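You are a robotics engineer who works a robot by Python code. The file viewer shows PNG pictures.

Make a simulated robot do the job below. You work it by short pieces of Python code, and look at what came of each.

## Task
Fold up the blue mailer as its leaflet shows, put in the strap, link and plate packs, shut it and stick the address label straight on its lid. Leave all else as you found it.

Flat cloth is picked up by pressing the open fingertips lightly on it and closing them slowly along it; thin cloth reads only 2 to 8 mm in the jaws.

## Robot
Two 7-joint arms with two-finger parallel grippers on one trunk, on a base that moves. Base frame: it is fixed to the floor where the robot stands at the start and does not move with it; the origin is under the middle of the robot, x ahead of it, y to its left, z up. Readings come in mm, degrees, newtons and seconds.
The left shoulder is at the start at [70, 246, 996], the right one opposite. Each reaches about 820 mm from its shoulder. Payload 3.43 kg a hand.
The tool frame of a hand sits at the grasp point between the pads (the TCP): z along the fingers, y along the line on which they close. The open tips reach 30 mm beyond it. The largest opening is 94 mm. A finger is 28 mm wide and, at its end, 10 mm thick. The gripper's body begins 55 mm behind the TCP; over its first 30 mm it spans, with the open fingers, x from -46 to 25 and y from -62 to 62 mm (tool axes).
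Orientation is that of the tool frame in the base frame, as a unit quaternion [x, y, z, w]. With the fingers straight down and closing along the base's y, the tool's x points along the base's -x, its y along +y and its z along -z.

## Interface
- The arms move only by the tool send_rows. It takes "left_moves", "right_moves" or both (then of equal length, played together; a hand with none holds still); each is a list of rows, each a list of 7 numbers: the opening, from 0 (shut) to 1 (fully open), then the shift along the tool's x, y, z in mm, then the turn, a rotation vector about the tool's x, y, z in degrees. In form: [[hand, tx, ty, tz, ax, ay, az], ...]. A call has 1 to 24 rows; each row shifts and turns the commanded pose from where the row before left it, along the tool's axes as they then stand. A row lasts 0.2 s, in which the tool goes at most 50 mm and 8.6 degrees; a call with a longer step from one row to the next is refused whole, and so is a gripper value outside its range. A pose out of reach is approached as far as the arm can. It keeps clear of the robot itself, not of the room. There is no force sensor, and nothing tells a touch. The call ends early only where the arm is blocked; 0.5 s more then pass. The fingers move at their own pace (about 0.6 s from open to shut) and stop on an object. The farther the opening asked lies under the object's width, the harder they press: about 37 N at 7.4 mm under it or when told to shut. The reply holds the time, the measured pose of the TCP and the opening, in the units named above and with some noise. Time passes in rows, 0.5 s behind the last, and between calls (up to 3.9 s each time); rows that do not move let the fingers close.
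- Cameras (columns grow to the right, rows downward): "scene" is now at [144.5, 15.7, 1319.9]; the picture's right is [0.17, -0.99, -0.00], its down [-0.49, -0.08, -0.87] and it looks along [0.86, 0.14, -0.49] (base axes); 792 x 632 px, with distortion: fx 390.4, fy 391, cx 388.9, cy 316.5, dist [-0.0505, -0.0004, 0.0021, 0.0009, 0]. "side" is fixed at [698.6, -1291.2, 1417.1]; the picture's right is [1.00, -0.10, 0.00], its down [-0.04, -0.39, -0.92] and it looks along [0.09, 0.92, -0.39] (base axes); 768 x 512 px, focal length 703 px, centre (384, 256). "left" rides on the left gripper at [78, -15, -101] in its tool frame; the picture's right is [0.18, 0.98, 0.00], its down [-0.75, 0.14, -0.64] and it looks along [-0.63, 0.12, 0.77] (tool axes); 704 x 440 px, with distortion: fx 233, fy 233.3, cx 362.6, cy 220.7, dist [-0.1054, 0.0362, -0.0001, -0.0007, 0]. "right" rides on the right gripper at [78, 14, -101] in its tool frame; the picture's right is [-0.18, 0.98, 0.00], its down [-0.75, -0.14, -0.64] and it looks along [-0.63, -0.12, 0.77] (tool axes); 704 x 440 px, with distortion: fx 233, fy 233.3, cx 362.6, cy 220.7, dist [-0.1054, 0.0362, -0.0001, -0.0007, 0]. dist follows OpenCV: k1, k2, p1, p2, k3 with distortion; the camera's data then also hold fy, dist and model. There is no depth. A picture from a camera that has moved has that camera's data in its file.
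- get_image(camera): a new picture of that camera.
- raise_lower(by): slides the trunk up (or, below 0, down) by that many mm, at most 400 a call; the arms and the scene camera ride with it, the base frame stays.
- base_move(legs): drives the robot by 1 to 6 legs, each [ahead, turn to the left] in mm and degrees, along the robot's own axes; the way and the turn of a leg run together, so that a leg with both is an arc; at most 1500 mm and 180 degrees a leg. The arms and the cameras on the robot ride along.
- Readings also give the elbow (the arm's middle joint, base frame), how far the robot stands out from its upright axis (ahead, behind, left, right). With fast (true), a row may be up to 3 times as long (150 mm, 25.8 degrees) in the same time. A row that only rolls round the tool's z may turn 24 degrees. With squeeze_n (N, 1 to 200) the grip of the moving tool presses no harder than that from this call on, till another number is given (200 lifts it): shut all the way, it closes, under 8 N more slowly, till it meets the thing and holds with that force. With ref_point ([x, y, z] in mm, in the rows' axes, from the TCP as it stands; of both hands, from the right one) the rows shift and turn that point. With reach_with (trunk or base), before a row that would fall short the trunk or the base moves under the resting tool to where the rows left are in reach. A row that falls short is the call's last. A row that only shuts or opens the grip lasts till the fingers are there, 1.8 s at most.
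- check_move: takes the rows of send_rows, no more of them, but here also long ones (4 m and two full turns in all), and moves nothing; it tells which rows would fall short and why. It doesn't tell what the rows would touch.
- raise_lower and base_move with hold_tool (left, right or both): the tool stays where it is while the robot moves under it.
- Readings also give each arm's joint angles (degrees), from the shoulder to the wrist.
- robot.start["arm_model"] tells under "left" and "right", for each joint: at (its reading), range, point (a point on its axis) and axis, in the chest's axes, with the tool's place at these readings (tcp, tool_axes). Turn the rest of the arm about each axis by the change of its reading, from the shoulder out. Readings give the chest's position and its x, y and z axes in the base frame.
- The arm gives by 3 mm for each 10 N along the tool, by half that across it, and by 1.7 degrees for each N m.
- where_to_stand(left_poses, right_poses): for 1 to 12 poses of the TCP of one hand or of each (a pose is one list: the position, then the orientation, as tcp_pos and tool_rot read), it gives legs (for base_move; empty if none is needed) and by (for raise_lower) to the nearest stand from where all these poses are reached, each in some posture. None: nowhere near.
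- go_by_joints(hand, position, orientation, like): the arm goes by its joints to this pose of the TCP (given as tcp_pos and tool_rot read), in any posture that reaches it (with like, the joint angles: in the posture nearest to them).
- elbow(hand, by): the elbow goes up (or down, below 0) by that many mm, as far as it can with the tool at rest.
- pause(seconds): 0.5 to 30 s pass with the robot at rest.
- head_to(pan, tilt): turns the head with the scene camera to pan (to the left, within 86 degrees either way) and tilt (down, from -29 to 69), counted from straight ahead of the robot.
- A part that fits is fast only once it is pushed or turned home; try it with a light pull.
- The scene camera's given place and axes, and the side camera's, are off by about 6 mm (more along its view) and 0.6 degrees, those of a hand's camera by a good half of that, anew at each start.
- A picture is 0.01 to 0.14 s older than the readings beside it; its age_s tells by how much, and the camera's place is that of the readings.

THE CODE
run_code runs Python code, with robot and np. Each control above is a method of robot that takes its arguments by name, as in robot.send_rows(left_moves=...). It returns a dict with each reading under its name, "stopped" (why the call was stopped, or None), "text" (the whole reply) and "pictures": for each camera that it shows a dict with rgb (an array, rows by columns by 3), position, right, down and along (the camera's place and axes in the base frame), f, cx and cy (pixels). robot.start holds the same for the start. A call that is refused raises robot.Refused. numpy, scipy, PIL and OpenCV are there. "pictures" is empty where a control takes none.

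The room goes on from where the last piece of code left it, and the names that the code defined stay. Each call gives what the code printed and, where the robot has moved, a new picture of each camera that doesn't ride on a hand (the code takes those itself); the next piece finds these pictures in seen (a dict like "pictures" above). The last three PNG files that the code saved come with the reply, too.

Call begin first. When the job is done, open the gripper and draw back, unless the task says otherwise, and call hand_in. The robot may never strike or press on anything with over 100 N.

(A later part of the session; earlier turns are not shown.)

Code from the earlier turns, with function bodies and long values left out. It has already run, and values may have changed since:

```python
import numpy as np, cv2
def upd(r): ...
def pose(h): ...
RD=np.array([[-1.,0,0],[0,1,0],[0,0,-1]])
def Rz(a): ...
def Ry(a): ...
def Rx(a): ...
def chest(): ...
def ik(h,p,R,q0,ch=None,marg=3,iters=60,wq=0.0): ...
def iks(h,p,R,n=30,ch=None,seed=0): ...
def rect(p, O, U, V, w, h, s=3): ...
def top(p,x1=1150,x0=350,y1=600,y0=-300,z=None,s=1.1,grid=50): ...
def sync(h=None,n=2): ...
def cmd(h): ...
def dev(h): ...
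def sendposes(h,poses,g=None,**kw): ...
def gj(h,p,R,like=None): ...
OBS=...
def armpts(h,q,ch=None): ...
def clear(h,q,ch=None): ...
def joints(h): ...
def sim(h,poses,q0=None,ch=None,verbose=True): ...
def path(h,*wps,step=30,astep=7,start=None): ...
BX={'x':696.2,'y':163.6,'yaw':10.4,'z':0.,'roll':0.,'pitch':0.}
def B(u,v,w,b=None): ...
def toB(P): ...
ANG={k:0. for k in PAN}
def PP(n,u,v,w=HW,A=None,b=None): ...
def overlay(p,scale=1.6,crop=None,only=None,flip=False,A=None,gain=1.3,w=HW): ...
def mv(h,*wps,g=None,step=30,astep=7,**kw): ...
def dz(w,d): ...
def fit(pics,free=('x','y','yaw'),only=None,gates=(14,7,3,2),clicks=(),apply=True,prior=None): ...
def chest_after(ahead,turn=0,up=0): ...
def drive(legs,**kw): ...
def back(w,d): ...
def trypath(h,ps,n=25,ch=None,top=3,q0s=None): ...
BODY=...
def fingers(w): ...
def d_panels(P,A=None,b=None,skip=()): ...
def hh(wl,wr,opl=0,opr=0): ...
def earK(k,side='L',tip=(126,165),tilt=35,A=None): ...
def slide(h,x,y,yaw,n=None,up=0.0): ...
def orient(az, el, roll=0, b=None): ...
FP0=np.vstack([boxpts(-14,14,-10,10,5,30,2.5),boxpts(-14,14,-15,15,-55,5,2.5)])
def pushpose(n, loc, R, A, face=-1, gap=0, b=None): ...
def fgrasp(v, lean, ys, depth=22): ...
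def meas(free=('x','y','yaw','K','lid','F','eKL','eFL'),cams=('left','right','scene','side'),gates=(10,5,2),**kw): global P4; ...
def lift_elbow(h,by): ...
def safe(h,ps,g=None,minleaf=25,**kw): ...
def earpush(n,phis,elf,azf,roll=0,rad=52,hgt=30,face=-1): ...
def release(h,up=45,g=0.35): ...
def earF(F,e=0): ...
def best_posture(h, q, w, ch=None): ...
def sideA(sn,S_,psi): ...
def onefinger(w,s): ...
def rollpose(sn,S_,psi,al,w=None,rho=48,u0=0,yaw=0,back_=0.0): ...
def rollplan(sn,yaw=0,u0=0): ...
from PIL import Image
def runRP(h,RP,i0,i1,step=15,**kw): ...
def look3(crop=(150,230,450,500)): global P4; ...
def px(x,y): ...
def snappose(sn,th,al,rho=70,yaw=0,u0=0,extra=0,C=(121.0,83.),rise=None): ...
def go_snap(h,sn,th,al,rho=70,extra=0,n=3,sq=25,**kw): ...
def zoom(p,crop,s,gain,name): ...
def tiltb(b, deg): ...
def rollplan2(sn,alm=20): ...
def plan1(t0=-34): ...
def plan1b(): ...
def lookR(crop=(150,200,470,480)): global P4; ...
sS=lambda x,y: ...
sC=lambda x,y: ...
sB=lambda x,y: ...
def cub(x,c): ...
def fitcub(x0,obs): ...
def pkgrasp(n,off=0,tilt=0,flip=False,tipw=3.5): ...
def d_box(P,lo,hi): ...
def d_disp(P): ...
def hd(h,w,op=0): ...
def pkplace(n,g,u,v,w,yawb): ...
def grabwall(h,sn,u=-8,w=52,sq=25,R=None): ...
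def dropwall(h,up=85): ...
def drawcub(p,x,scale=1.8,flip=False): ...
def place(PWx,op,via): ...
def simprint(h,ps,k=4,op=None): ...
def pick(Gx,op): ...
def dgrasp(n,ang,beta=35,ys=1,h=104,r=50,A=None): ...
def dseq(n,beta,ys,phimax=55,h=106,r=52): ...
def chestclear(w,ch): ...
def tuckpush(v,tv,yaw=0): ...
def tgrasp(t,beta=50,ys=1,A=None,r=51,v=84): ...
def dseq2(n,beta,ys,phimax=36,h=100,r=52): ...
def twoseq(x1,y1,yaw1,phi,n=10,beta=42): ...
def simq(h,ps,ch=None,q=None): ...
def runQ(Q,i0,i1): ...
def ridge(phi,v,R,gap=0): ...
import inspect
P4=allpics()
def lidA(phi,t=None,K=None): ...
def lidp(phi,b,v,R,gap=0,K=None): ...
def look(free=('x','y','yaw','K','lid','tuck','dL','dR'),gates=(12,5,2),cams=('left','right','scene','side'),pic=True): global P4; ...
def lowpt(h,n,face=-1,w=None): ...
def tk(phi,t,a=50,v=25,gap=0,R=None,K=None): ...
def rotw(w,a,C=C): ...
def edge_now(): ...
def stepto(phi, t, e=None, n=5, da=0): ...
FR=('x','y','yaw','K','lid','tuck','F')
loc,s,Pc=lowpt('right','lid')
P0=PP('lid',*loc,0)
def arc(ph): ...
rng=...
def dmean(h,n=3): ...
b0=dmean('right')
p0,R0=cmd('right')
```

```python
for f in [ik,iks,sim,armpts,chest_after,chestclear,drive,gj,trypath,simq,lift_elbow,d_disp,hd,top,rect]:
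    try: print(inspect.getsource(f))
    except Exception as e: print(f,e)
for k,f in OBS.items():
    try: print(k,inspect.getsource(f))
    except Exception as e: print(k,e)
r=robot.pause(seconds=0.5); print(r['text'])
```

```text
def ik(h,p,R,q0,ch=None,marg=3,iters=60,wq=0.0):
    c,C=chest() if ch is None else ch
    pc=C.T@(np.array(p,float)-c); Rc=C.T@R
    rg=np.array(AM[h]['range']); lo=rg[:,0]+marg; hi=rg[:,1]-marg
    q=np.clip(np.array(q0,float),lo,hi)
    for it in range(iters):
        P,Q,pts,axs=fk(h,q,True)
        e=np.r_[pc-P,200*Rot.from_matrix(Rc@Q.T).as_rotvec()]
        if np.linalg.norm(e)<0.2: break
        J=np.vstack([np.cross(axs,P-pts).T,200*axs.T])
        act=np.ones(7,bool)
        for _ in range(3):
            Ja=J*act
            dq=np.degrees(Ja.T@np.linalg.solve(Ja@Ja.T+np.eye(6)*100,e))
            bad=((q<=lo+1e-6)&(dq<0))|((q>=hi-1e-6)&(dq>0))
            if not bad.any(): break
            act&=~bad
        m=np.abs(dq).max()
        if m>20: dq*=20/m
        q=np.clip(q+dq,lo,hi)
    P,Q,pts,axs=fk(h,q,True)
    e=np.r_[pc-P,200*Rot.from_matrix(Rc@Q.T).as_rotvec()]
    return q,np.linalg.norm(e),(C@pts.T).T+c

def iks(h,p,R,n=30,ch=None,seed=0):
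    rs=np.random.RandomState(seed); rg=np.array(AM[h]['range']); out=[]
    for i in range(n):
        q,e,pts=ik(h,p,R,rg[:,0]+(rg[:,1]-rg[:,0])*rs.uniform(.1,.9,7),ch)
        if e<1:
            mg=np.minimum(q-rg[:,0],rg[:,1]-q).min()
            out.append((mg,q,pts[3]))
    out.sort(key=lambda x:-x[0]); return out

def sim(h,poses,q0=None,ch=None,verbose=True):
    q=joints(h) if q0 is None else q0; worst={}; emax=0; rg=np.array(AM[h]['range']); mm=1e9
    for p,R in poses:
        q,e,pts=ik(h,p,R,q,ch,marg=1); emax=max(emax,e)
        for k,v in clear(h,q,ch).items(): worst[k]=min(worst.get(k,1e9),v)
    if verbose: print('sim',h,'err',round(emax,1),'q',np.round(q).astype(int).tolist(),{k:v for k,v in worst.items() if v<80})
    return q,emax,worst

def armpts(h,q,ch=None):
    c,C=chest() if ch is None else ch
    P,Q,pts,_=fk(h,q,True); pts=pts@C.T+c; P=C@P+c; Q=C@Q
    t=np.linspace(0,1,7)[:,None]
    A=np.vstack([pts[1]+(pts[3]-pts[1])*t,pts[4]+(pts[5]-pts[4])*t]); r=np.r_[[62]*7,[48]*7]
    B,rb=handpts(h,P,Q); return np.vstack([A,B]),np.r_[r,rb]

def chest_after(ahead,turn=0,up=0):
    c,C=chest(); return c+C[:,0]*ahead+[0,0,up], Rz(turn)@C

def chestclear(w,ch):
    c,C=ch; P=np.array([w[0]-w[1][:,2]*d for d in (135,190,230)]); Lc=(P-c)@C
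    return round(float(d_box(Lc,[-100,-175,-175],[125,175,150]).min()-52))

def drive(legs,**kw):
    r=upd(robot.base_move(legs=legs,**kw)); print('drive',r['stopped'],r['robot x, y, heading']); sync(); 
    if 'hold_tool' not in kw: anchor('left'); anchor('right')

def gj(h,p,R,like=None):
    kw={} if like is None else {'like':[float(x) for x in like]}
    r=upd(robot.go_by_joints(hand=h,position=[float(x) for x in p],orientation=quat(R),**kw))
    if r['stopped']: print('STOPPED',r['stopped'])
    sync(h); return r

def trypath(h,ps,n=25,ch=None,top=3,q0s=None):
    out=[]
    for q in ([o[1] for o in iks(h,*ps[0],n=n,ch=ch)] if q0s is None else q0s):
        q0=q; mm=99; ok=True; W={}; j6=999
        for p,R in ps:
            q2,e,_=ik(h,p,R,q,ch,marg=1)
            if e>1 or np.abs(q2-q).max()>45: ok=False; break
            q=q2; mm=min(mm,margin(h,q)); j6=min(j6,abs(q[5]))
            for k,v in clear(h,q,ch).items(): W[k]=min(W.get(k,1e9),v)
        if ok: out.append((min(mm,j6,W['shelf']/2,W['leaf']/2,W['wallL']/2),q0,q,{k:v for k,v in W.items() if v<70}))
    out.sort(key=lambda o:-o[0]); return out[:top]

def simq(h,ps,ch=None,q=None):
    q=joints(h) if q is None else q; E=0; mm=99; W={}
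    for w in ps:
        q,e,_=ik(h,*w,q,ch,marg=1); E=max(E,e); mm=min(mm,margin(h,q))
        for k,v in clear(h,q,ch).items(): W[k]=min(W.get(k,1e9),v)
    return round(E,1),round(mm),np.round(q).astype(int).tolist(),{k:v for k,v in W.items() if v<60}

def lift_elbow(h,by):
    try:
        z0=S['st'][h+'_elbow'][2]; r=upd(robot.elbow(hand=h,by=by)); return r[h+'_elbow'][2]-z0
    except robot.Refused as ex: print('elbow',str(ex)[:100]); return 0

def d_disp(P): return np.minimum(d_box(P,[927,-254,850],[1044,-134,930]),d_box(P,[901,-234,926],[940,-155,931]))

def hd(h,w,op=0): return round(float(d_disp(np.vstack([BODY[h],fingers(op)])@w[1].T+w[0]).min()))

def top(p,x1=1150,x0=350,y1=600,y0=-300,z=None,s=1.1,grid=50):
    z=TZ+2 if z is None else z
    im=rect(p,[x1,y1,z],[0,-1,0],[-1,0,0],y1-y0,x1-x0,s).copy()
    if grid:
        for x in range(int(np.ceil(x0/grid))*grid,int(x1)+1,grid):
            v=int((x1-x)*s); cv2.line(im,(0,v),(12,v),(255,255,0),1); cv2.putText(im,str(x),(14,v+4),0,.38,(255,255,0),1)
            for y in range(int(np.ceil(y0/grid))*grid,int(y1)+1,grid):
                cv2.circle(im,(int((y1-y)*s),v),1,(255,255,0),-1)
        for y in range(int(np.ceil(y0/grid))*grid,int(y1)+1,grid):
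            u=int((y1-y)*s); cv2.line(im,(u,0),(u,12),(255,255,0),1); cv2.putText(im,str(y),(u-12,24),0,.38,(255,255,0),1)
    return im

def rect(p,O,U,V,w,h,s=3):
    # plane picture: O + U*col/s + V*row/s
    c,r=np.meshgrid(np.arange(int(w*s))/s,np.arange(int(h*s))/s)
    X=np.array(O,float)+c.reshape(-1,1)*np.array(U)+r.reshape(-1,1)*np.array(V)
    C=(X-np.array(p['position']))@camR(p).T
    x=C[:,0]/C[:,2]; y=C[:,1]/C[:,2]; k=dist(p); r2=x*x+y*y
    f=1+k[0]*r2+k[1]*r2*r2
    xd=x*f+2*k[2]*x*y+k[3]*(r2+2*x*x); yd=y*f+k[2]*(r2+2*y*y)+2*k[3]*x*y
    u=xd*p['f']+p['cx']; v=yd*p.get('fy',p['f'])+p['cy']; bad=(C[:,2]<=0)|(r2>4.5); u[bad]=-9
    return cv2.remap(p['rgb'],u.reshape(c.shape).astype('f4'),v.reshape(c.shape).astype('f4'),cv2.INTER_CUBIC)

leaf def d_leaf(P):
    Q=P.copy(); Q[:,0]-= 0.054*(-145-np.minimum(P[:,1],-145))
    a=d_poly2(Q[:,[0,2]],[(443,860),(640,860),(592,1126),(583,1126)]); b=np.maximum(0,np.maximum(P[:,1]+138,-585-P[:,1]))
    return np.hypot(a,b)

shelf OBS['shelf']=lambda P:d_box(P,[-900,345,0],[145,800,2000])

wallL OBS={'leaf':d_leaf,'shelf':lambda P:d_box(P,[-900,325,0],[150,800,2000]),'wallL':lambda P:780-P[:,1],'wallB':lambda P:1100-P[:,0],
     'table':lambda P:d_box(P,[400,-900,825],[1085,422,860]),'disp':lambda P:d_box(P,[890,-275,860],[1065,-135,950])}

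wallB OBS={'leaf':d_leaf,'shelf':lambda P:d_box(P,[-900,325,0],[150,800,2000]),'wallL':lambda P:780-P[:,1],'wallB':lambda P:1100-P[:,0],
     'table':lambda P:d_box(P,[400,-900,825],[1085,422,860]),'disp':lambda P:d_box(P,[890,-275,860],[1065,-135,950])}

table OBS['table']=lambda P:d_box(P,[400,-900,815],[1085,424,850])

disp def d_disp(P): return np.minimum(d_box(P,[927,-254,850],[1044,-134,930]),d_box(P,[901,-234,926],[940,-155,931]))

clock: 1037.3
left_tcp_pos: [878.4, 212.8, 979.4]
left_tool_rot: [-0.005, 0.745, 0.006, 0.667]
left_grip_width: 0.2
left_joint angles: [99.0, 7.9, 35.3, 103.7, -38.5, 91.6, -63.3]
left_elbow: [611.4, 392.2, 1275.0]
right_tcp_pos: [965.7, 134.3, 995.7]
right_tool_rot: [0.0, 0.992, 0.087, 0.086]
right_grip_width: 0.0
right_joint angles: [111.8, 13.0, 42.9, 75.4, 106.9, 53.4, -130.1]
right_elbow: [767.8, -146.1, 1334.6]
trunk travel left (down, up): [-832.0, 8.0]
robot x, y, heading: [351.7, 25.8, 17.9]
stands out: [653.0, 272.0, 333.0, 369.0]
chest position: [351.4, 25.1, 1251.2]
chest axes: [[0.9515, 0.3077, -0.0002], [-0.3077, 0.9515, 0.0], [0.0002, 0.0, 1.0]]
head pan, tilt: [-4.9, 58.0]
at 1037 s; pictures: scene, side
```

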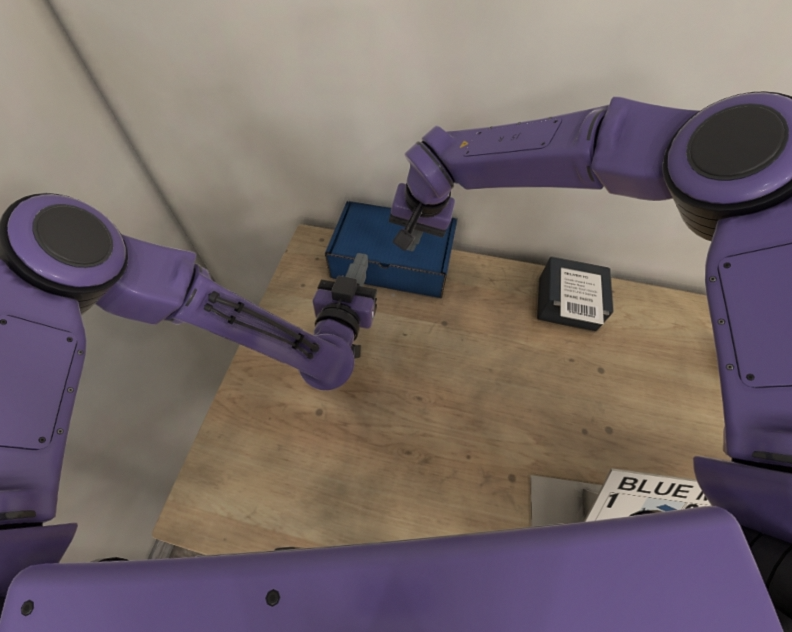

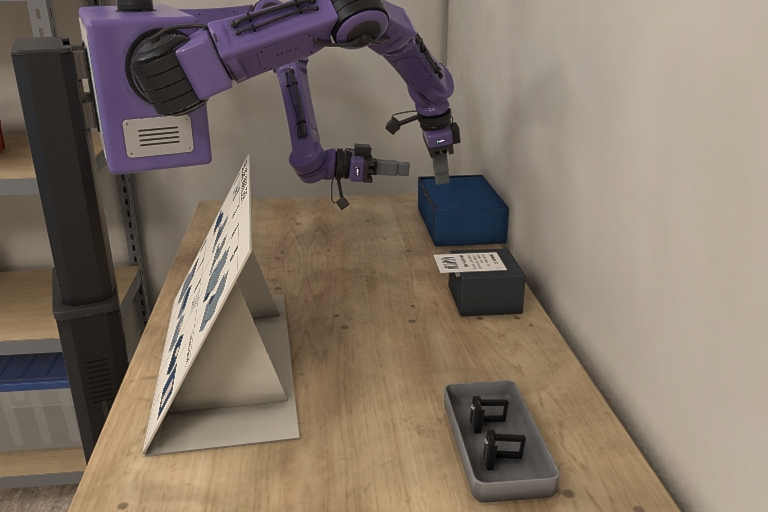

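```python
def HR(az,e,ys):
    # hand points toward azimuth az (base), pitched down e; tool y up if ys=1
    a,ee=np.radians([az,e]); z=np.array([np.cos(a)*np.cos(ee),np.sin(a)*np.cos(ee),-np.sin(ee)]); y=ys*np.array([np.cos(a)*np.sin(ee),np.sin(a)*np.sin(ee),np.cos(ee)])
    return np.c_[np.cross(y,z),y,z]
def lpinch(az,e,ys,y=-194,xt=922,z=928.5):
    R=HR(az,e,ys); a=np.radians(az); tip=np.array([xt-14*abs(np.sin(a)),y,z]); return (tip-R[:,2]*30,R)
import time; t0=time.time()
for h,azs,chs in (('right',(-35,-20,0,20,35),((0,0,0),)),('left',(-20,-35,-50),((0,0,0),(0,-18,0),(0,0,-60)))):
  for chp in chs:
    ch=chest_after(*chp)
    for az in azs:
        for e in (0,15,30):
            for ys in (1,-1):
                w=lpinch(az,e,ys); out=[]
                for mg,q,el in iks(h,*w,n=10,ch=ch):
                    c=clear(h,q,ch); out.append((min(mg,c['leaf']/2),round(mg),c['leaf'],c['table'],np.round(q).astype(int).tolist()))
                if out:
                    o=max(out)
                    if o[0]>10: print(h,chp,az,e,ys,o[1:])
print(time.time()-t0)
```

```text
right (0, 0, 0) -35 0 1 (28, 65, 26, [97, 5, 10, 107, -82, -132, -41])
right (0, 0, 0) -35 0 -1 (20, 67, 26, [98, -3, 4, 107, -81, -121, 137])
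right (0, 0, 0) -35 15 1 (27, 79, 53, [107, 14, 13, 117, -97, -114, -58])
right (0, 0, 0) -35 15 -1 (27, 71, 53, [101, 30, 23, 117, -102, -128, 119])
right (0, 0, 0) -35 30 1 (22, 89, 78, [119, 15, 9, 122, -106, -87, -73])
right (0, 0, 0) -35 30 -1 (22, 82, 78, [112, 37, 22, 122, -110, -105, 99])
right (0, 0, 0) -20 0 1 (27, 31, 26, [97, 4, 2, 113, -96, -132, -34])
right (0, 0, 0) -20 0 -1 (24, 31, 26, [97, 1, 0, 113, -95, -129, 146])
right (0, 0, 0) -20 15 1 (21, 47, 53, [108, 15, 5, 123, -116, -113, -55])
right (0, 0, 0) -20 15 -1 (21, 47, 53, [93, 54, 32, 123, -140, -124, 96])
right (0, 0, 0) -20 30 1 (16, 54, 78, [92, 69, 45, 128, -29, 104, 4])
right (0, 0, 0) -20 30 -1 (16, 76, 78, [120, 24, 5, 128, -128, -89, 104])
right (0, 0, 0) 0 15 1 (19, 36, 53, [110, 22, -5, 125, -40, 112, 50])
right (0, 0, 0) 0 15 -1 (19, 36, 53, [109, 55, 8, 125, -55, 102, -153])
right (0, 0, 0) 0 30 1 (14, 30, 78, [97, 85, 38, 130, -33, 71, 4])
right (0, 0, 0) 0 30 -1 (14, 67, 78, [122, 15, -11, 130, -25, 82, -112])
right (0, 0, 0) 20 0 1 (15, 22, 26, [98, 65, 10, 113, 149, -100, -84])
right (0, 0, 0) 20 0 -1 (27, 22, 26, [90, 74, 23, 113, -94, 89, -145])
right (0, 0, 0) 20 15 1 (22, 40, 53, [100, -1, -26, 122, -55, 124, 69])
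right (0, 0, 0) 20 15 -1 (13, 40, 53, [95, -10, -31, 122, -48, 126, -103])
right (0, 0, 0) 20 30 1 (15, 50, 78, [155, 74, -27, 127, -48, 46, 30])
right (0, 0, 0) 20 30 -1 (17, 70, 78, [135, 50, -17, 127, -55, 63, -130])
right (0, 0, 0) 35 0 1 (38, 43, 26, [104, 67, 3, 106, 126, -90, -76])
right (0, 0, 0) 35 0 -1 (38, 35, 26, [99, 77, 14, 106, -110, 79, -126])
right (0, 0, 0) 35 15 1 (28, 59, 53, [122, 52, -17, 116, 136, -82, -76])
right (0, 0, 0) 35 15 -1 (20, 30, 53, [150, 80, -29, 116, -97, 52, -121])
right (0, 0, 0) 35 30 -1 (22, 87, 78, [142, 56, -24, 122, -78, 50, -116])
left (0, -18, 0) -20 0 1 (10, 31, 26, [43, -13, 88, 54, 143, -67, 40])
left (0, -18, 0) -20 15 -1 (12, 47, 53, [58, -11, 77, 65, -39, 71, -8])
left (0, -18, 0) -20 30 1 (13, 76, 78, [50, -10, 97, 67, -27, 70, 145])
left (0, -18, 0) -20 30 -1 (13, 76, 78, [59, -10, 86, 67, -19, 71, -26])
left (0, -18, 0) -35 0 1 (20, 73, 26, [44, -3, 90, 63, 128, -47, 38])
left (0, -18, 0) -35 0 -1 (18, 73, 26, [56, -5, 73, 63, 145, -58, -131])
left (0, -18, 0) -35 15 1 (11, 85, 53, [19, -12, 129, 73, -41, 29, 126])
left (0, -18, 0) -35 15 -1 (22, 85, 53, [60, -1, 78, 73, -37, 52, -3])
left (0, -18, 0) -35 30 1 (21, 105, 78, [56, -2, 92, 74, -12, 54, 144])
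left (0, -18, 0) -35 30 -1 (21, 105, 78, [61, -2, 86, 74, -9, 54, -30])
left (0, -18, 0) -50 0 1 (25, 127, 26, [52, 2, 83, 64, 112, -35, 57])
left (0, -18, 0) -50 0 -1 (25, 100, 26, [57, 2, 76, 64, 119, -40, -119])
left (0, -18, 0) -50 15 1 (23, 136, 53, [31, 0, 118, 74, -4, 19, 113])
left (0, -18, 0) -50 15 -1 (28, 111, 53, [57, 5, 84, 74, -36, 27, -1])
left (0, -18, 0) -50 30 1 (26, 147, 78, [65, 3, 84, 75, 8, 34, 142])
left (0, -18, 0) -50 30 -1 (27, 128, 78, [62, 4, 88, 75, 8, 35, -44])
22.238275289535522
at 1037 s; pictures: none, as the robot has not moved
```

```python
def LW(az,ys,pitch,P,yaw=0):
    # P: where the label's near-edge midpoint is; label axis at yaw, its held end pitched (far end down)
    Rl=Rz(yaw)@Ry(pitch); R0=HR(az,0,ys); tip=np.array([20-14*abs(np.sin(np.radians(az))),0,0])
    return (np.array(P,float)+Rl@(tip-R0[:,2]*30),Rl@R0)
print(np.round(Ry(20)@[1,0,0],2))
for az,ys in ((-30,-1),(-25,-1),(30,1),(30,-1)):
  for bx in ((890,110,0),(890,80,15),(900,100,25)):
    g=LW(az,ys,0,[902,-194,928.5]); pre=back(g,40); pk=LW(az,ys,35,[930,-194,1000]); 
    Pn=np.array([bx[0],bx[1],0])+Rz(bx[2])@[-57,-17,950]; hi=LW(az,ys,20,Pn+[0,0,70],bx[2]); lo=LW(az,ys,12,Pn,bx[2])
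    ps=path('right',g,pk,hi,lo,back(lo,40),start=pre,step=40,astep=10)
    if az<0:
        ps0=path('right',(np.array([860,40,1050.]),LW(az,ys,45,[0,0,0])[1]),dz(LW(az,ys,15,[880,-170,928]),40),pre,step=40,astep=10)
        print(az,ys,bx,simq('right',ps0),simq('right',ps0+ps))
    else:
        o=trypath('right',ps,n=12,top=1); print(az,ys,bx,[(round(a[0]),np.round(a[1]).tolist(),np.round(a[2]).tolist(),a[3]) for a in o])
```

```text
[ 0.9  0.  -0.3]
-30 -1 (890, 110, 0) (np.float64(0.2), 1, [98, -22, -2, 113, 33, 111, -110], {'leaf': 44, 'table': 26}) (np.float64(11.1), 1, [97, -22, 40, 88, 14, 142, -171], {'leaf': 44, 'table': 26, 'disp': 51})
-30 -1 (890, 80, 15) (np.float64(0.2), 1, [98, -22, -2, 113, 33, 111, -110], {'leaf': 44, 'table': 26}) (np.float64(0.2), 1, [105, -22, 33, 108, 16, 131, -153], {'leaf': 44, 'table': 26, 'disp': 51})
-30 -1 (900, 100, 25) (np.float64(0.2), 1, [98, -22, -2, 113, 33, 111, -110], {'leaf': 44, 'table': 26}) (np.float64(0.2), 1, [108, -22, 29, 113, 11, 124, -148], {'leaf': 44, 'table': 26, 'disp': 51})
-25 -1 (890, 110, 0) (np.float64(0.2), 1, [96, -22, -4, 115, 26, 113, -107], {'leaf': 22, 'table': 26}) (np.float64(1.8), 1, [97, -22, 40, 91, 10, 143, -171], {'leaf': 22, 'table': 26, 'disp': 53})
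-25 -1 (890, 80, 15) (np.float64(0.2), 1, [96, -22, -4, 115, 26, 113, -107], {'leaf': 22, 'table': 26}) (np.float64(0.2), 1, [107, -22, 31, 112, 14, 128, -149], {'leaf': 22, 'table': 26, 'disp': 53})
-25 -1 (900, 100, 25) (np.float64(0.2), 1, [96, -22, -4, 115, 26, 113, -107], {'leaf': 22, 'table': 26}) (np.float64(0.2), 1, [109, -22, 27, 117, 8, 121, -143], {'leaf': 22, 'table': 26, 'disp': 53})
30 1 (890, 110, 0) [(1, [94.0, 24.0, -19.0, 110.0, -99.0, 149.0, 33.0], [111.0, -22.0, 13.0, 129.0, -30.0, 124.0, 53.0], {'leaf': 17, 'table': 26, 'disp': 51})]
30 1 (890, 80, 15) [(1, [105.0, 67.0, -0.0, 110.0, 134.0, -97.0, -77.0], [97.0, 52.0, 24.0, 130.0, 148.0, -79.0, -106.0], {'leaf': 4, 'table': 26, 'disp': 51})]
30 1 (900, 100, 25) [(8, [105.0, 67.0, -0.0, 110.0, 134.0, -97.0, -77.0], [109.0, 35.0, 9.0, 124.0, 145.0, -83.0, -85.0], {'leaf': 17, 'table': 26, 'disp': 51})]
30 -1 (890, 110, 0) [(1, [94.0, 21.0, -20.0, 110.0, -99.0, 152.0, -148.0], [111.0, -22.0, 13.0, 129.0, -30.0, 124.0, -127.0], {'leaf': 17, 'table': 26, 'disp': 51})]
30 -1 (890, 80, 15) [(1, [94.0, 21.0, -20.0, 110.0, -99.0, 152.0, -148.0], [107.0, -22.0, -7.0, 130.0, -60.0, 134.0, -124.0], {'leaf': 4, 'table': 26, 'disp': 51})]
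30 -1 (900, 100, 25) [(1, [94.0, 21.0, -20.0, 110.0, -99.0, 152.0, -148.0], [108.0, -18.0, -13.0, 124.0, -72.0, 128.0, -121.0], {'leaf': 17, 'table': 26, 'disp': 43})]
at 1037 s; pictures: none, as the robot has not moved
```

```python
ch=chest_after(0,-18,0)
wL1=(np.array([770,230,1040.]),cmd('left')[1]); wL2=(np.array([760,250,1080.]),HR(-10,20,-1))
ps1=path('left',wL1,wL2); r=simq('left',ps1); print(r); q1=np.array(r[2],float)
c0,_=chest(); wL3=(Rz(-18)@(wL2[0]-c0)+c0,Rz(-18)@wL2[1]); print(wL3[0])
for az in (-35,-45):
  for bx in ((890,110,0),(900,150,0),(900,150,8)):
    ys=-1
    g=LW(az,ys,0,[902,-194,928.5]); pre=back(g,45); pk=LW(az,ys,35,[930,-194,1000])
    Pn=np.array([bx[0],bx[1],0])+Rz(bx[2])@[-57,-17,950]; hi=LW(az,ys,20,Pn+[0,0,70],bx[2]); lo=LW(az,ys,12,Pn,bx[2])
    ps=path('left',dz(pre,110),pre,g,pk,hi,lo,back(lo,40),start=wL3,step=40,astep=10)
    print(az,bx,simq('left',ps,ch,q1),'box clr',min(min(d_panels(np.vstack([BODY['left'],fingers(20)])@w[1].T+w[0],None,dict(BX,x=bx[0],y=bx[1],yaw=bx[2])).values()) for w in path('left',dz(pre,110),pre,g,pk,start=wL3)))
# right hand pressing from above
for P in ([950,95,935],[850,95,935],[950,160,935]):
    R=Rz(0)@Rx(10)@Ry(-10)@RD; w=(np.array(P)-R[:,2]*30,R); q,e,_=ik('right',*w,joints('right'),ch); print(P,round(e,1),np.round(q),{k:v for k,v in clear('right',q,ch).items() if v<100})
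```

```text
(np.float64(0.0), 2, [106, 56, 50, 142, -24, 63, -2], {'table': 38})
[ 809.5  112.7 1080. ]
-35 (890, 110, 0) (np.float64(0.2), 7, [70, 61, 57, 126, -74, 55, 26], {'leaf': 58, 'table': 26, 'disp': 50}) box clr 39.633674558909114
-35 (900, 150, 0) (np.float64(0.2), 7, [67, 69, 61, 125, -80, 46, 35], {'leaf': 58, 'table': 26, 'disp': 50}) box clr 78.78189018358303
-35 (900, 150, 8) (np.float64(0.2), 7, [74, 60, 52, 127, -72, 65, 22], {'leaf': 58, 'table': 26, 'disp': 50}) box clr 80.51271504970539
-45 (890, 110, 0) (np.float64(0.2), 7, [65, 66, 65, 121, -90, 38, 49], {'table': 26, 'disp': 48}) box clr 10.587806448985711
-45 (900, 150, 0) (np.float64(0.2), 7, [59, 72, 73, 119, -103, 33, 64], {'table': 26, 'disp': 48}) box clr 51.438805732265216
-45 (900, 150, 8) (np.float64(0.2), 7, [72, 67, 57, 123, -84, 48, 41], {'table': 26, 'disp': 48}) box clr 49.291505514629534
[950, 95, 935] 0.0 [ 101.   -6.   49.   59.  107.   57. -141.] {'leaf': 83}
[850, 95, 935] 0.1 [ 113.   -3.   47.   88.  101.   45. -115.] {}
[950, 160, 935] 0.1 [  94.  -19.   50.   39.  108.   64. -146.] {'leaf': 64}
at 1037 s; pictures: none, as the robot has not moved
```

```python
RLc=cmd('left')[1]
ps=path('left',(np.array([840,260,1000.]),RLc),(np.array([810,340,1000.]),RLc)); print(simq('left',ps)); safe('left',ps)
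sync('right')
Rd=Rx(4)@Ry(-4)@RD
def tipdown(P,R):
    p=np.array(P,float)-R[:,2]*30; F=FP0@R.T+p; return (p+[0,0,P[2]-F[:,2].min()],R)
w=tipdown(B(-52,-12,76.3),Rd)
print(simq('right',path('right',dz(w,15),w,(w[0]+[-128,-34,0],Rd))),hh(cmd('left'),(w[0]+[-128,-34,0],Rd)))
mv('right',dz(w,15),dz(w,4),step=12); b0=dmean('right',2); print(b0)
for d in (2,0.5,-1,-2,-3,-4):
    sendposes('right',[dz(w,d)]); e=dmean('right',2)-b0; print(d,np.round(e,1),round(toB(lowpt('right','lid')[2])[2],1))
    if e[2]>1.6: break
```

```text
(np.float64(0.0), 24, [111, 26, 19, 120, -55, 92, -55], {'table': 33})
(np.float64(0.1), 24, [117, 8, 39, 95, 105, 49, -109], {}) 122
[1.4 0.7 0.1]
2 [-1.3 -0.1  0.6] 79.0
0.5 [-1.3  0.   0.4] 77.4
-1 [-1.4  0.   1.6] 77.0
-2 [-1.4  0.   2.6] 77.0
at 1049 s; pictures: scene, side
```

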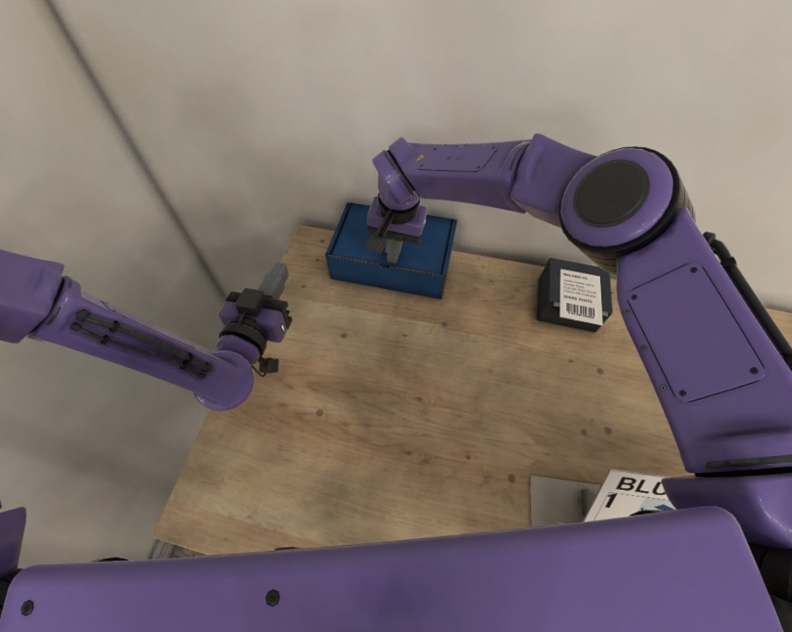

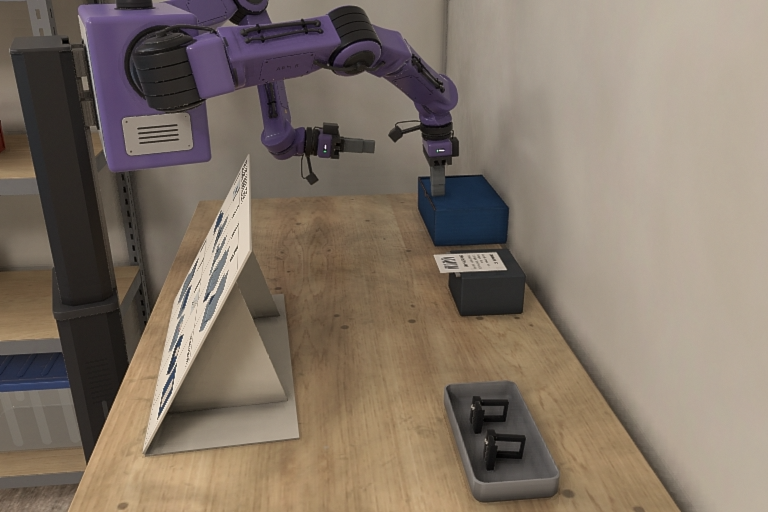

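```python
p0,R0=cmd('right')
mv('right',(p0+[-40,-6,0.5],R0),step=6)
print(dmean('right',2))
BX['x']-=39; BX['y']-=6; ANG.update(K=89,lid=93)
look(free=('x','y','yaw'),gates=(14,8,4,2),pic=False)
Image.fromarray(overlay(P4['right'],flip=True,only=('F','K','lid','spL','spR','base'))).save('ro.png')
```

```text
[-0.   0.6  2.5]
fit {'x': (987.3, 0.1), 'y': (171.3, 0.1), 'yaw': (-5.8, 0.0)} n [(267, 352), (576, 700), (414, 459), (217, 311)] rms 0.69
phi 92 ridge [-73.   75.6] tip [-71.8   3.1] Ftop in [-75.9  79.9]
at 1052 s; pictures: scene, side, ro.png
```

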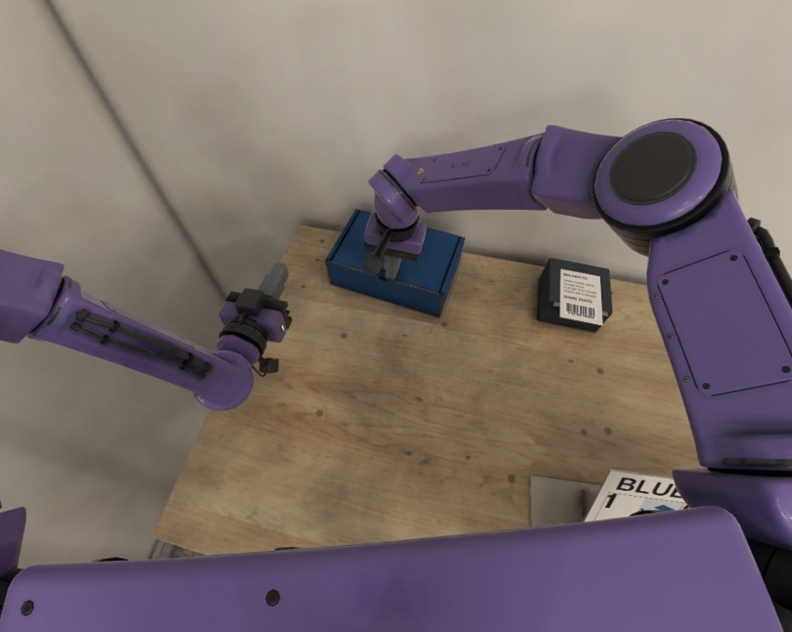

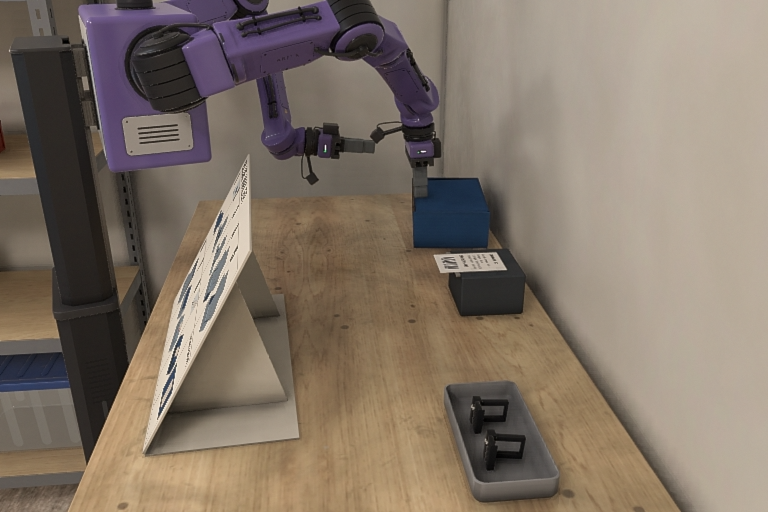

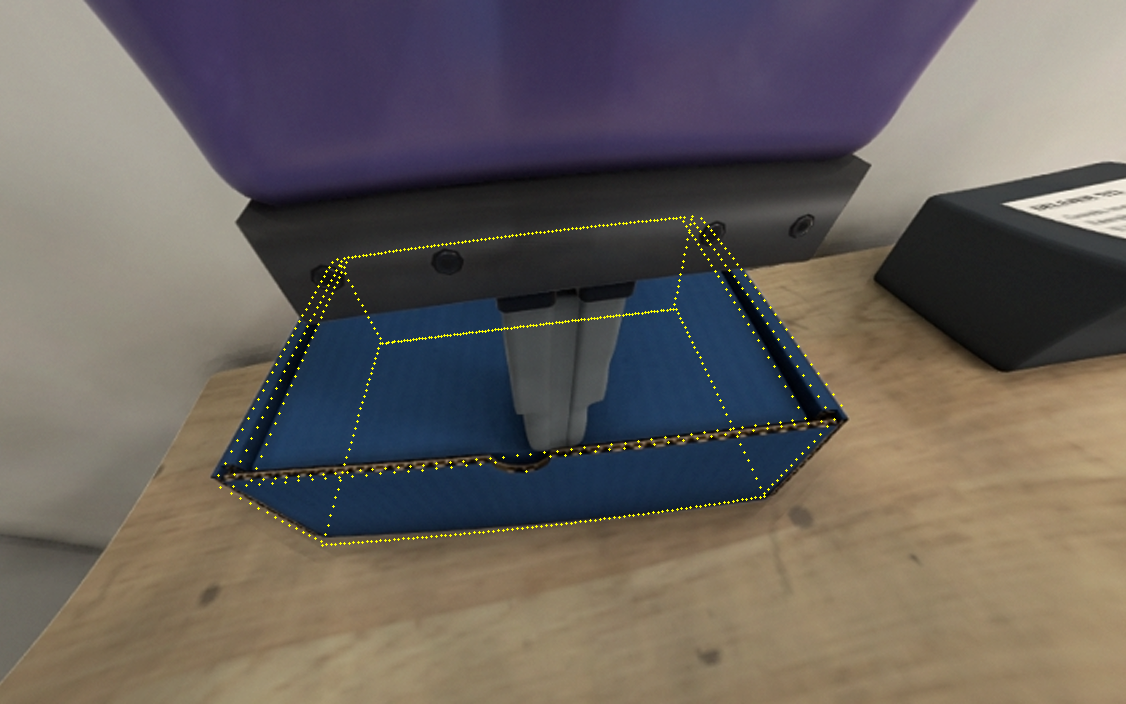

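```python
mv('right',dz(cmd('right'),14),step=5)
w=tipdown(B(-38,6,77.8),Rd)
mv('right',dz(w,12),dz(w,4),step=12); b0=dmean('right',2)
for d in (1.5,0,-1,-2,-3,-4):
    sendposes('right',[dz(w,d)]); e=dmean('right',2)-b0; print(d,np.round(e,1),round(toB(lowpt('right','lid')[2])[2],1))
    if e[2]>1.4: break
p0,R0=cmd('right')
mv('right',(p0+[-50,-10,0],R0),step=8)
BX['x']-=45; BX['y']-=10
look(free=('x','y','yaw'),gates=(16,8,4,2),pic=False)
Image.fromarray(overlay(P4['right'],flip=True,only=('F','K','lid','spL','spR','base'))).save('ro.png'); print(lowpt('right','lid')[:2],dev('right'))
```

```text
1.5 [ 0.7 -1.  -0.5] 79.9
0 [-1.2 -0.7 -1.4] 77.4
-1 [ 0.5 -0.3 -0.6] 77.2
-2 [ 0.5 -0.3  0.2] 77.0
-3 [ 0.5 -0.4  1.1] 76.9
-4 [-1.   0.5  3.4] 78.2
fit {'x': (942.9, 0.0), 'y': (160.5, 0.1), 'yaw': (-7.3, 0.0)} n [(362, 440), (697, 700), (419, 449), (292, 379)] rms 0.61
phi 92 ridge [-73.   75.6] tip [-71.8   3.1] Ftop in [-75.9  79.9]
(array([289.6,  -6. ]), 0.1) (array([0.8, 0.4, 3.9]), array([ 0.1, -0. ,  0.1]))
at 1066 s; pictures: scene, side, ro.png
```

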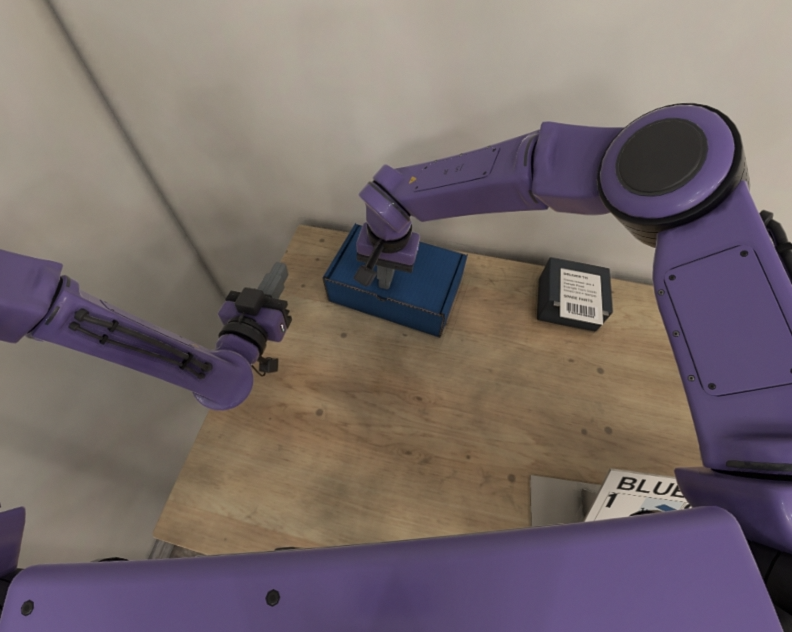

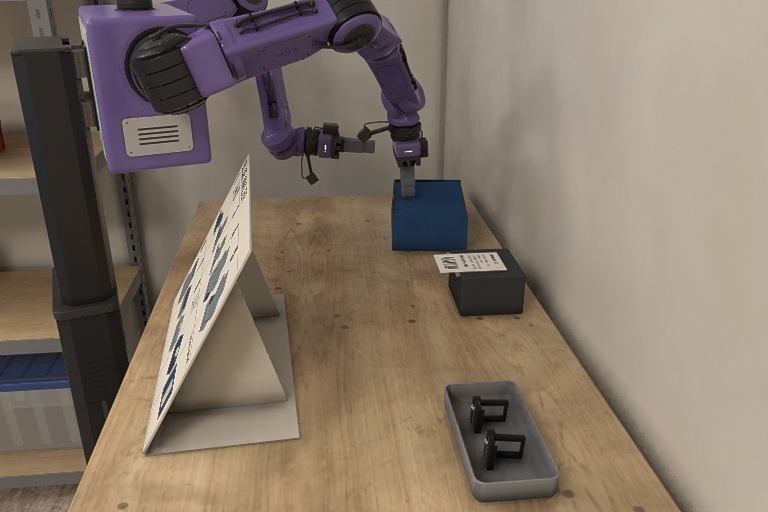

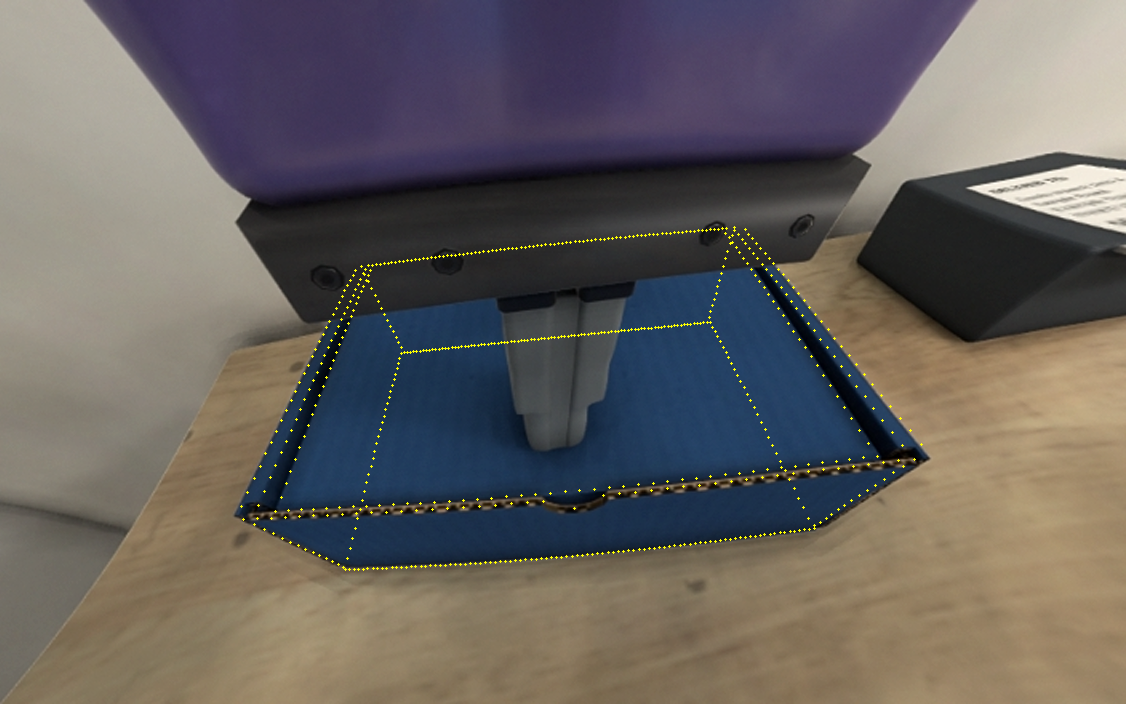

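```python
p0,R0=cmd('right'); piv=p0+R0[:,2]*30
Rn=Rz(8)@R0
mv('right',(piv+[-46,-22,0.7]-Rn[:,2]*30,Rn),step=8)
mv('right',dz(cmd('right'),10),step=3); mv('right',dz(cmd('right'),70),step=20)
sync('right')
BX['x']-=42; BX['y']-=18; BX['yaw']+=2
look(free=('x','y','yaw'),gates=(16,8,4,2),pic=False)
Image.fromarray(overlay(P4['right'],flip=True,only=('F','K','lid','spL','spR','base'))).save('ro.png')
zoom(P4['side'],(350,160,540,330),5,1.6,'sd')
```

```text
fit {'x': (900.2, 0.1), 'y': (143.4, 0.1), 'yaw': (-3.3, 0.0)} n [(344, 346), (700, 700), (430, 472), (295, 371)] rms 0.57
phi 92 ridge [-73.   75.6] tip [-71.8   3.1] Ftop in [-75.9  79.9]
at 1072 s; pictures: scene, side, ro.png, sd.png
```

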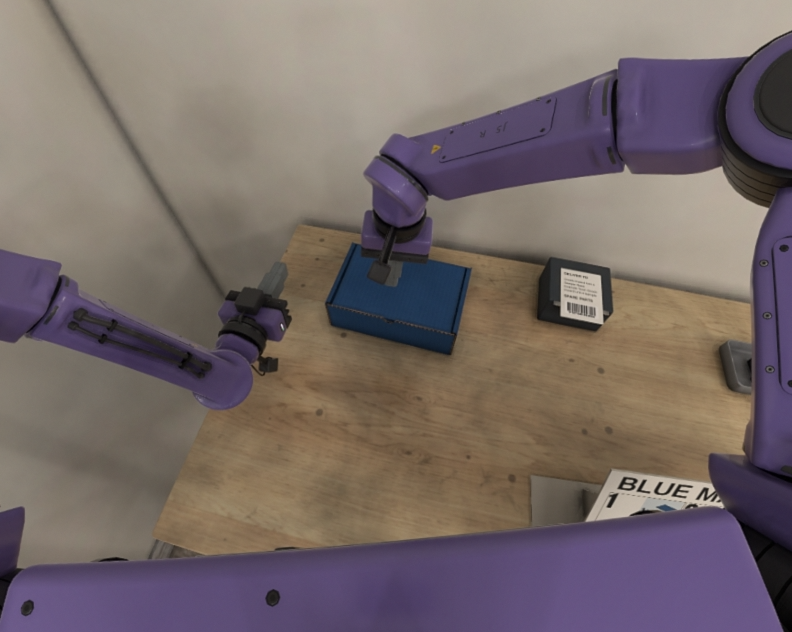

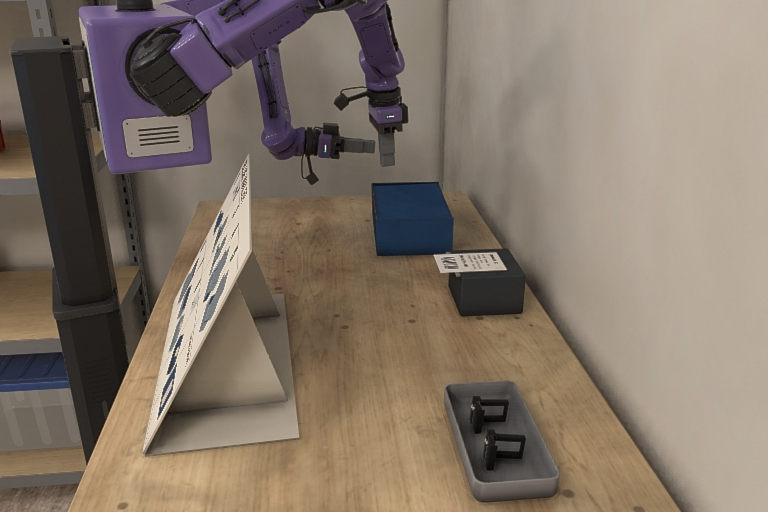

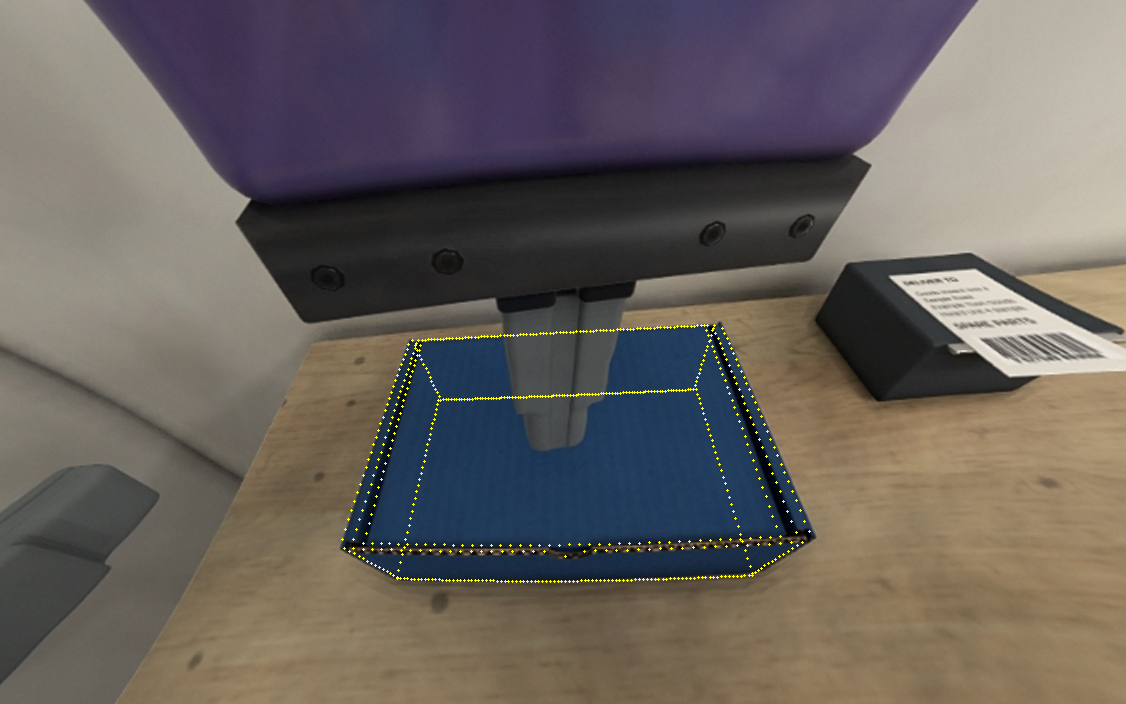

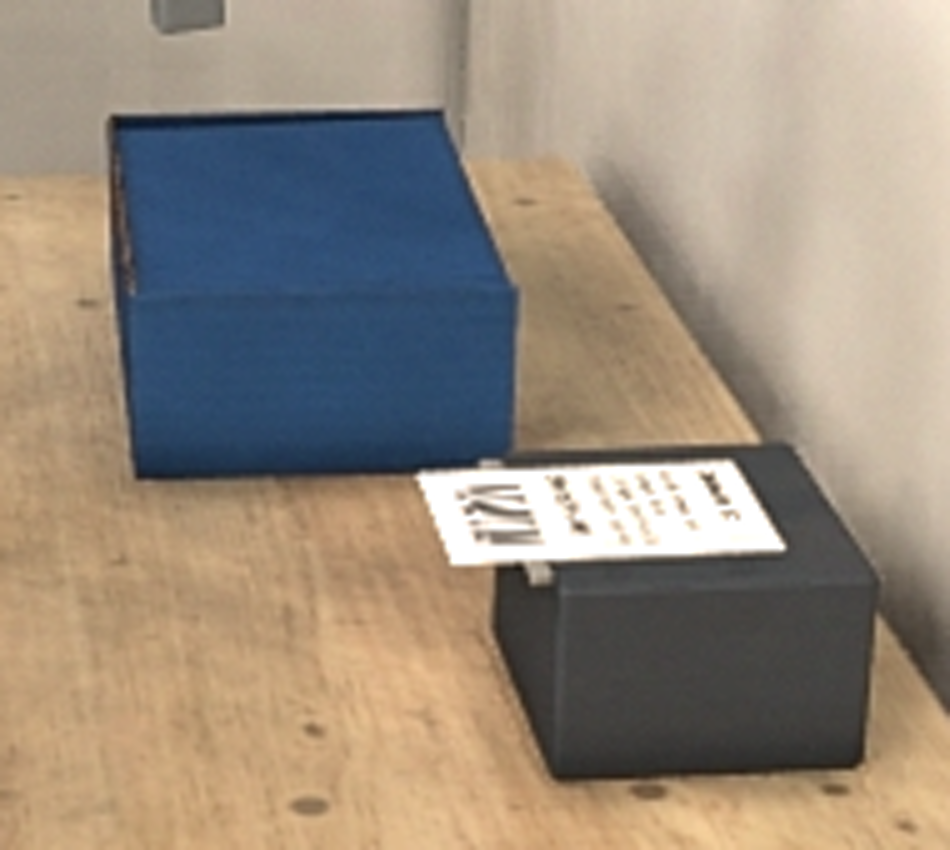

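```python
wL2=(np.array([850,350,1060.]),HR(-5,20,-1))
ps=path('left',dz(cmd('left'),40),wL2); print(simq('left',ps),hh(wL2,cmd('right')))
mv('right',(cmd('right')[0]+[10,-70,30],cmd('right')[1]))
safe('left',ps)
for t in (-6,-12,-18):
    ch=chest_after(0,t,0); print(t,{h:{k:v for k,v in clear(h,joints(h),ch).items() if v<120} for h in('left','right')})
```

```text
(np.float64(0.0), 19, [112, 52, 42, 120, -23, 44, 15], {}) 81
-6 {'left': {}, 'right': {'leaf': 107}}
-12 {'left': {}, 'right': {}}
-18 {'left': {}, 'right': {}}
at 1077 s; pictures: scene, side
```

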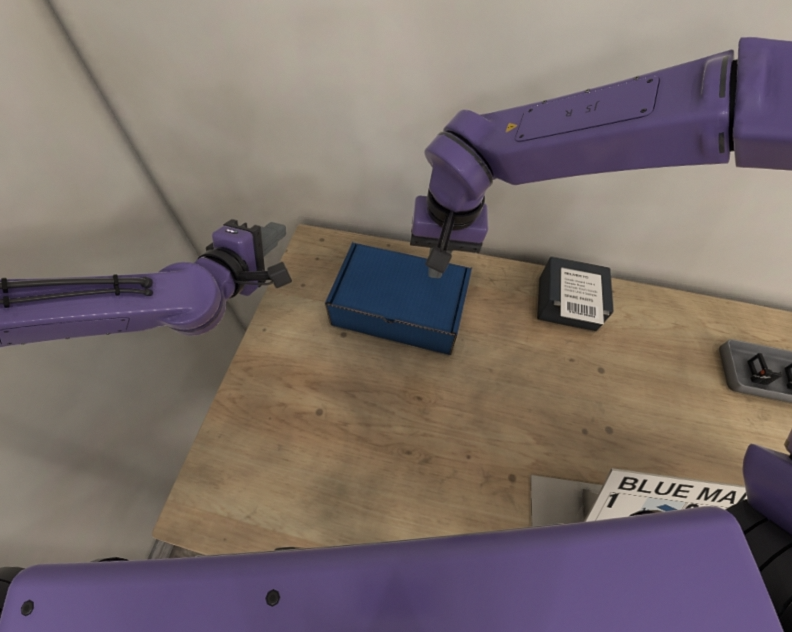

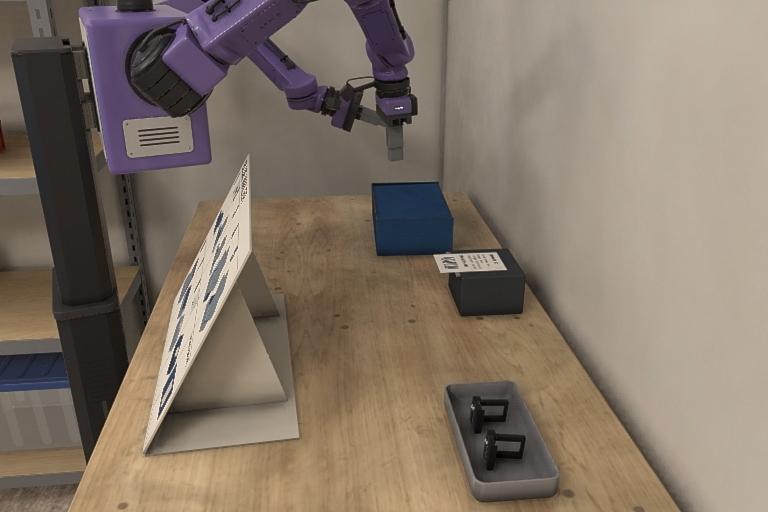

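```python
drive([[0,-18]])
print(pose('left')[0],pose('right')[0],chest()[0])
look(free=('x','y','yaw'),gates=(16,8,4,2),pic=False)
for c in ('right','scene','side','left'):
    fit([P4[c]],free=('x','y','yaw'),gates=(6,3,2),apply=False)
zoom(P4['right'],(0,0,704,440),1.6,1.2,'r'); zoom(P4['left'],(0,0,704,440),1.6,1.2,'l')
```

```text
drive None [350.5, 23.9, -0.4]
[ 929.5  177.3 1061.8] [ 852.3  -83.7 1067.3] [ 351.6   25.2 1251.7]
fit {'x': (899.8, 0.1), 'y': (142.6, 0.1), 'yaw': (-2.9, 0.0)} n [(605, 605), (700, 700), (372, 700), (300, 364)] rms 0.44
phi 92 ridge [-73.   75.6] tip [-71.8   3.1] Ftop in [-75.9  79.9]
fit {'x': (899.4, 0.1), 'y': (142.2, 0.1), 'yaw': (-2.7, 0.1)} n [(700, 700)] rms 0.32
fit {'x': (898.3, 0.2), 'y': (142.7, 0.2), 'yaw': (-2.9, 0.1)} n [(369, 700)] rms 0.43
fit {'x': (897.9, 0.2), 'y': (139.9, 0.6), 'yaw': (-2.3, 0.1)} n [(300, 364)] rms 0.36
fit {'x': (900.3, 0.1), 'y': (142.7, 0.1), 'yaw': (-2.7, 0.1)} n [(605, 605)] rms 0.24
at 1081 s; pictures: scene, side, r.png, l.png
```

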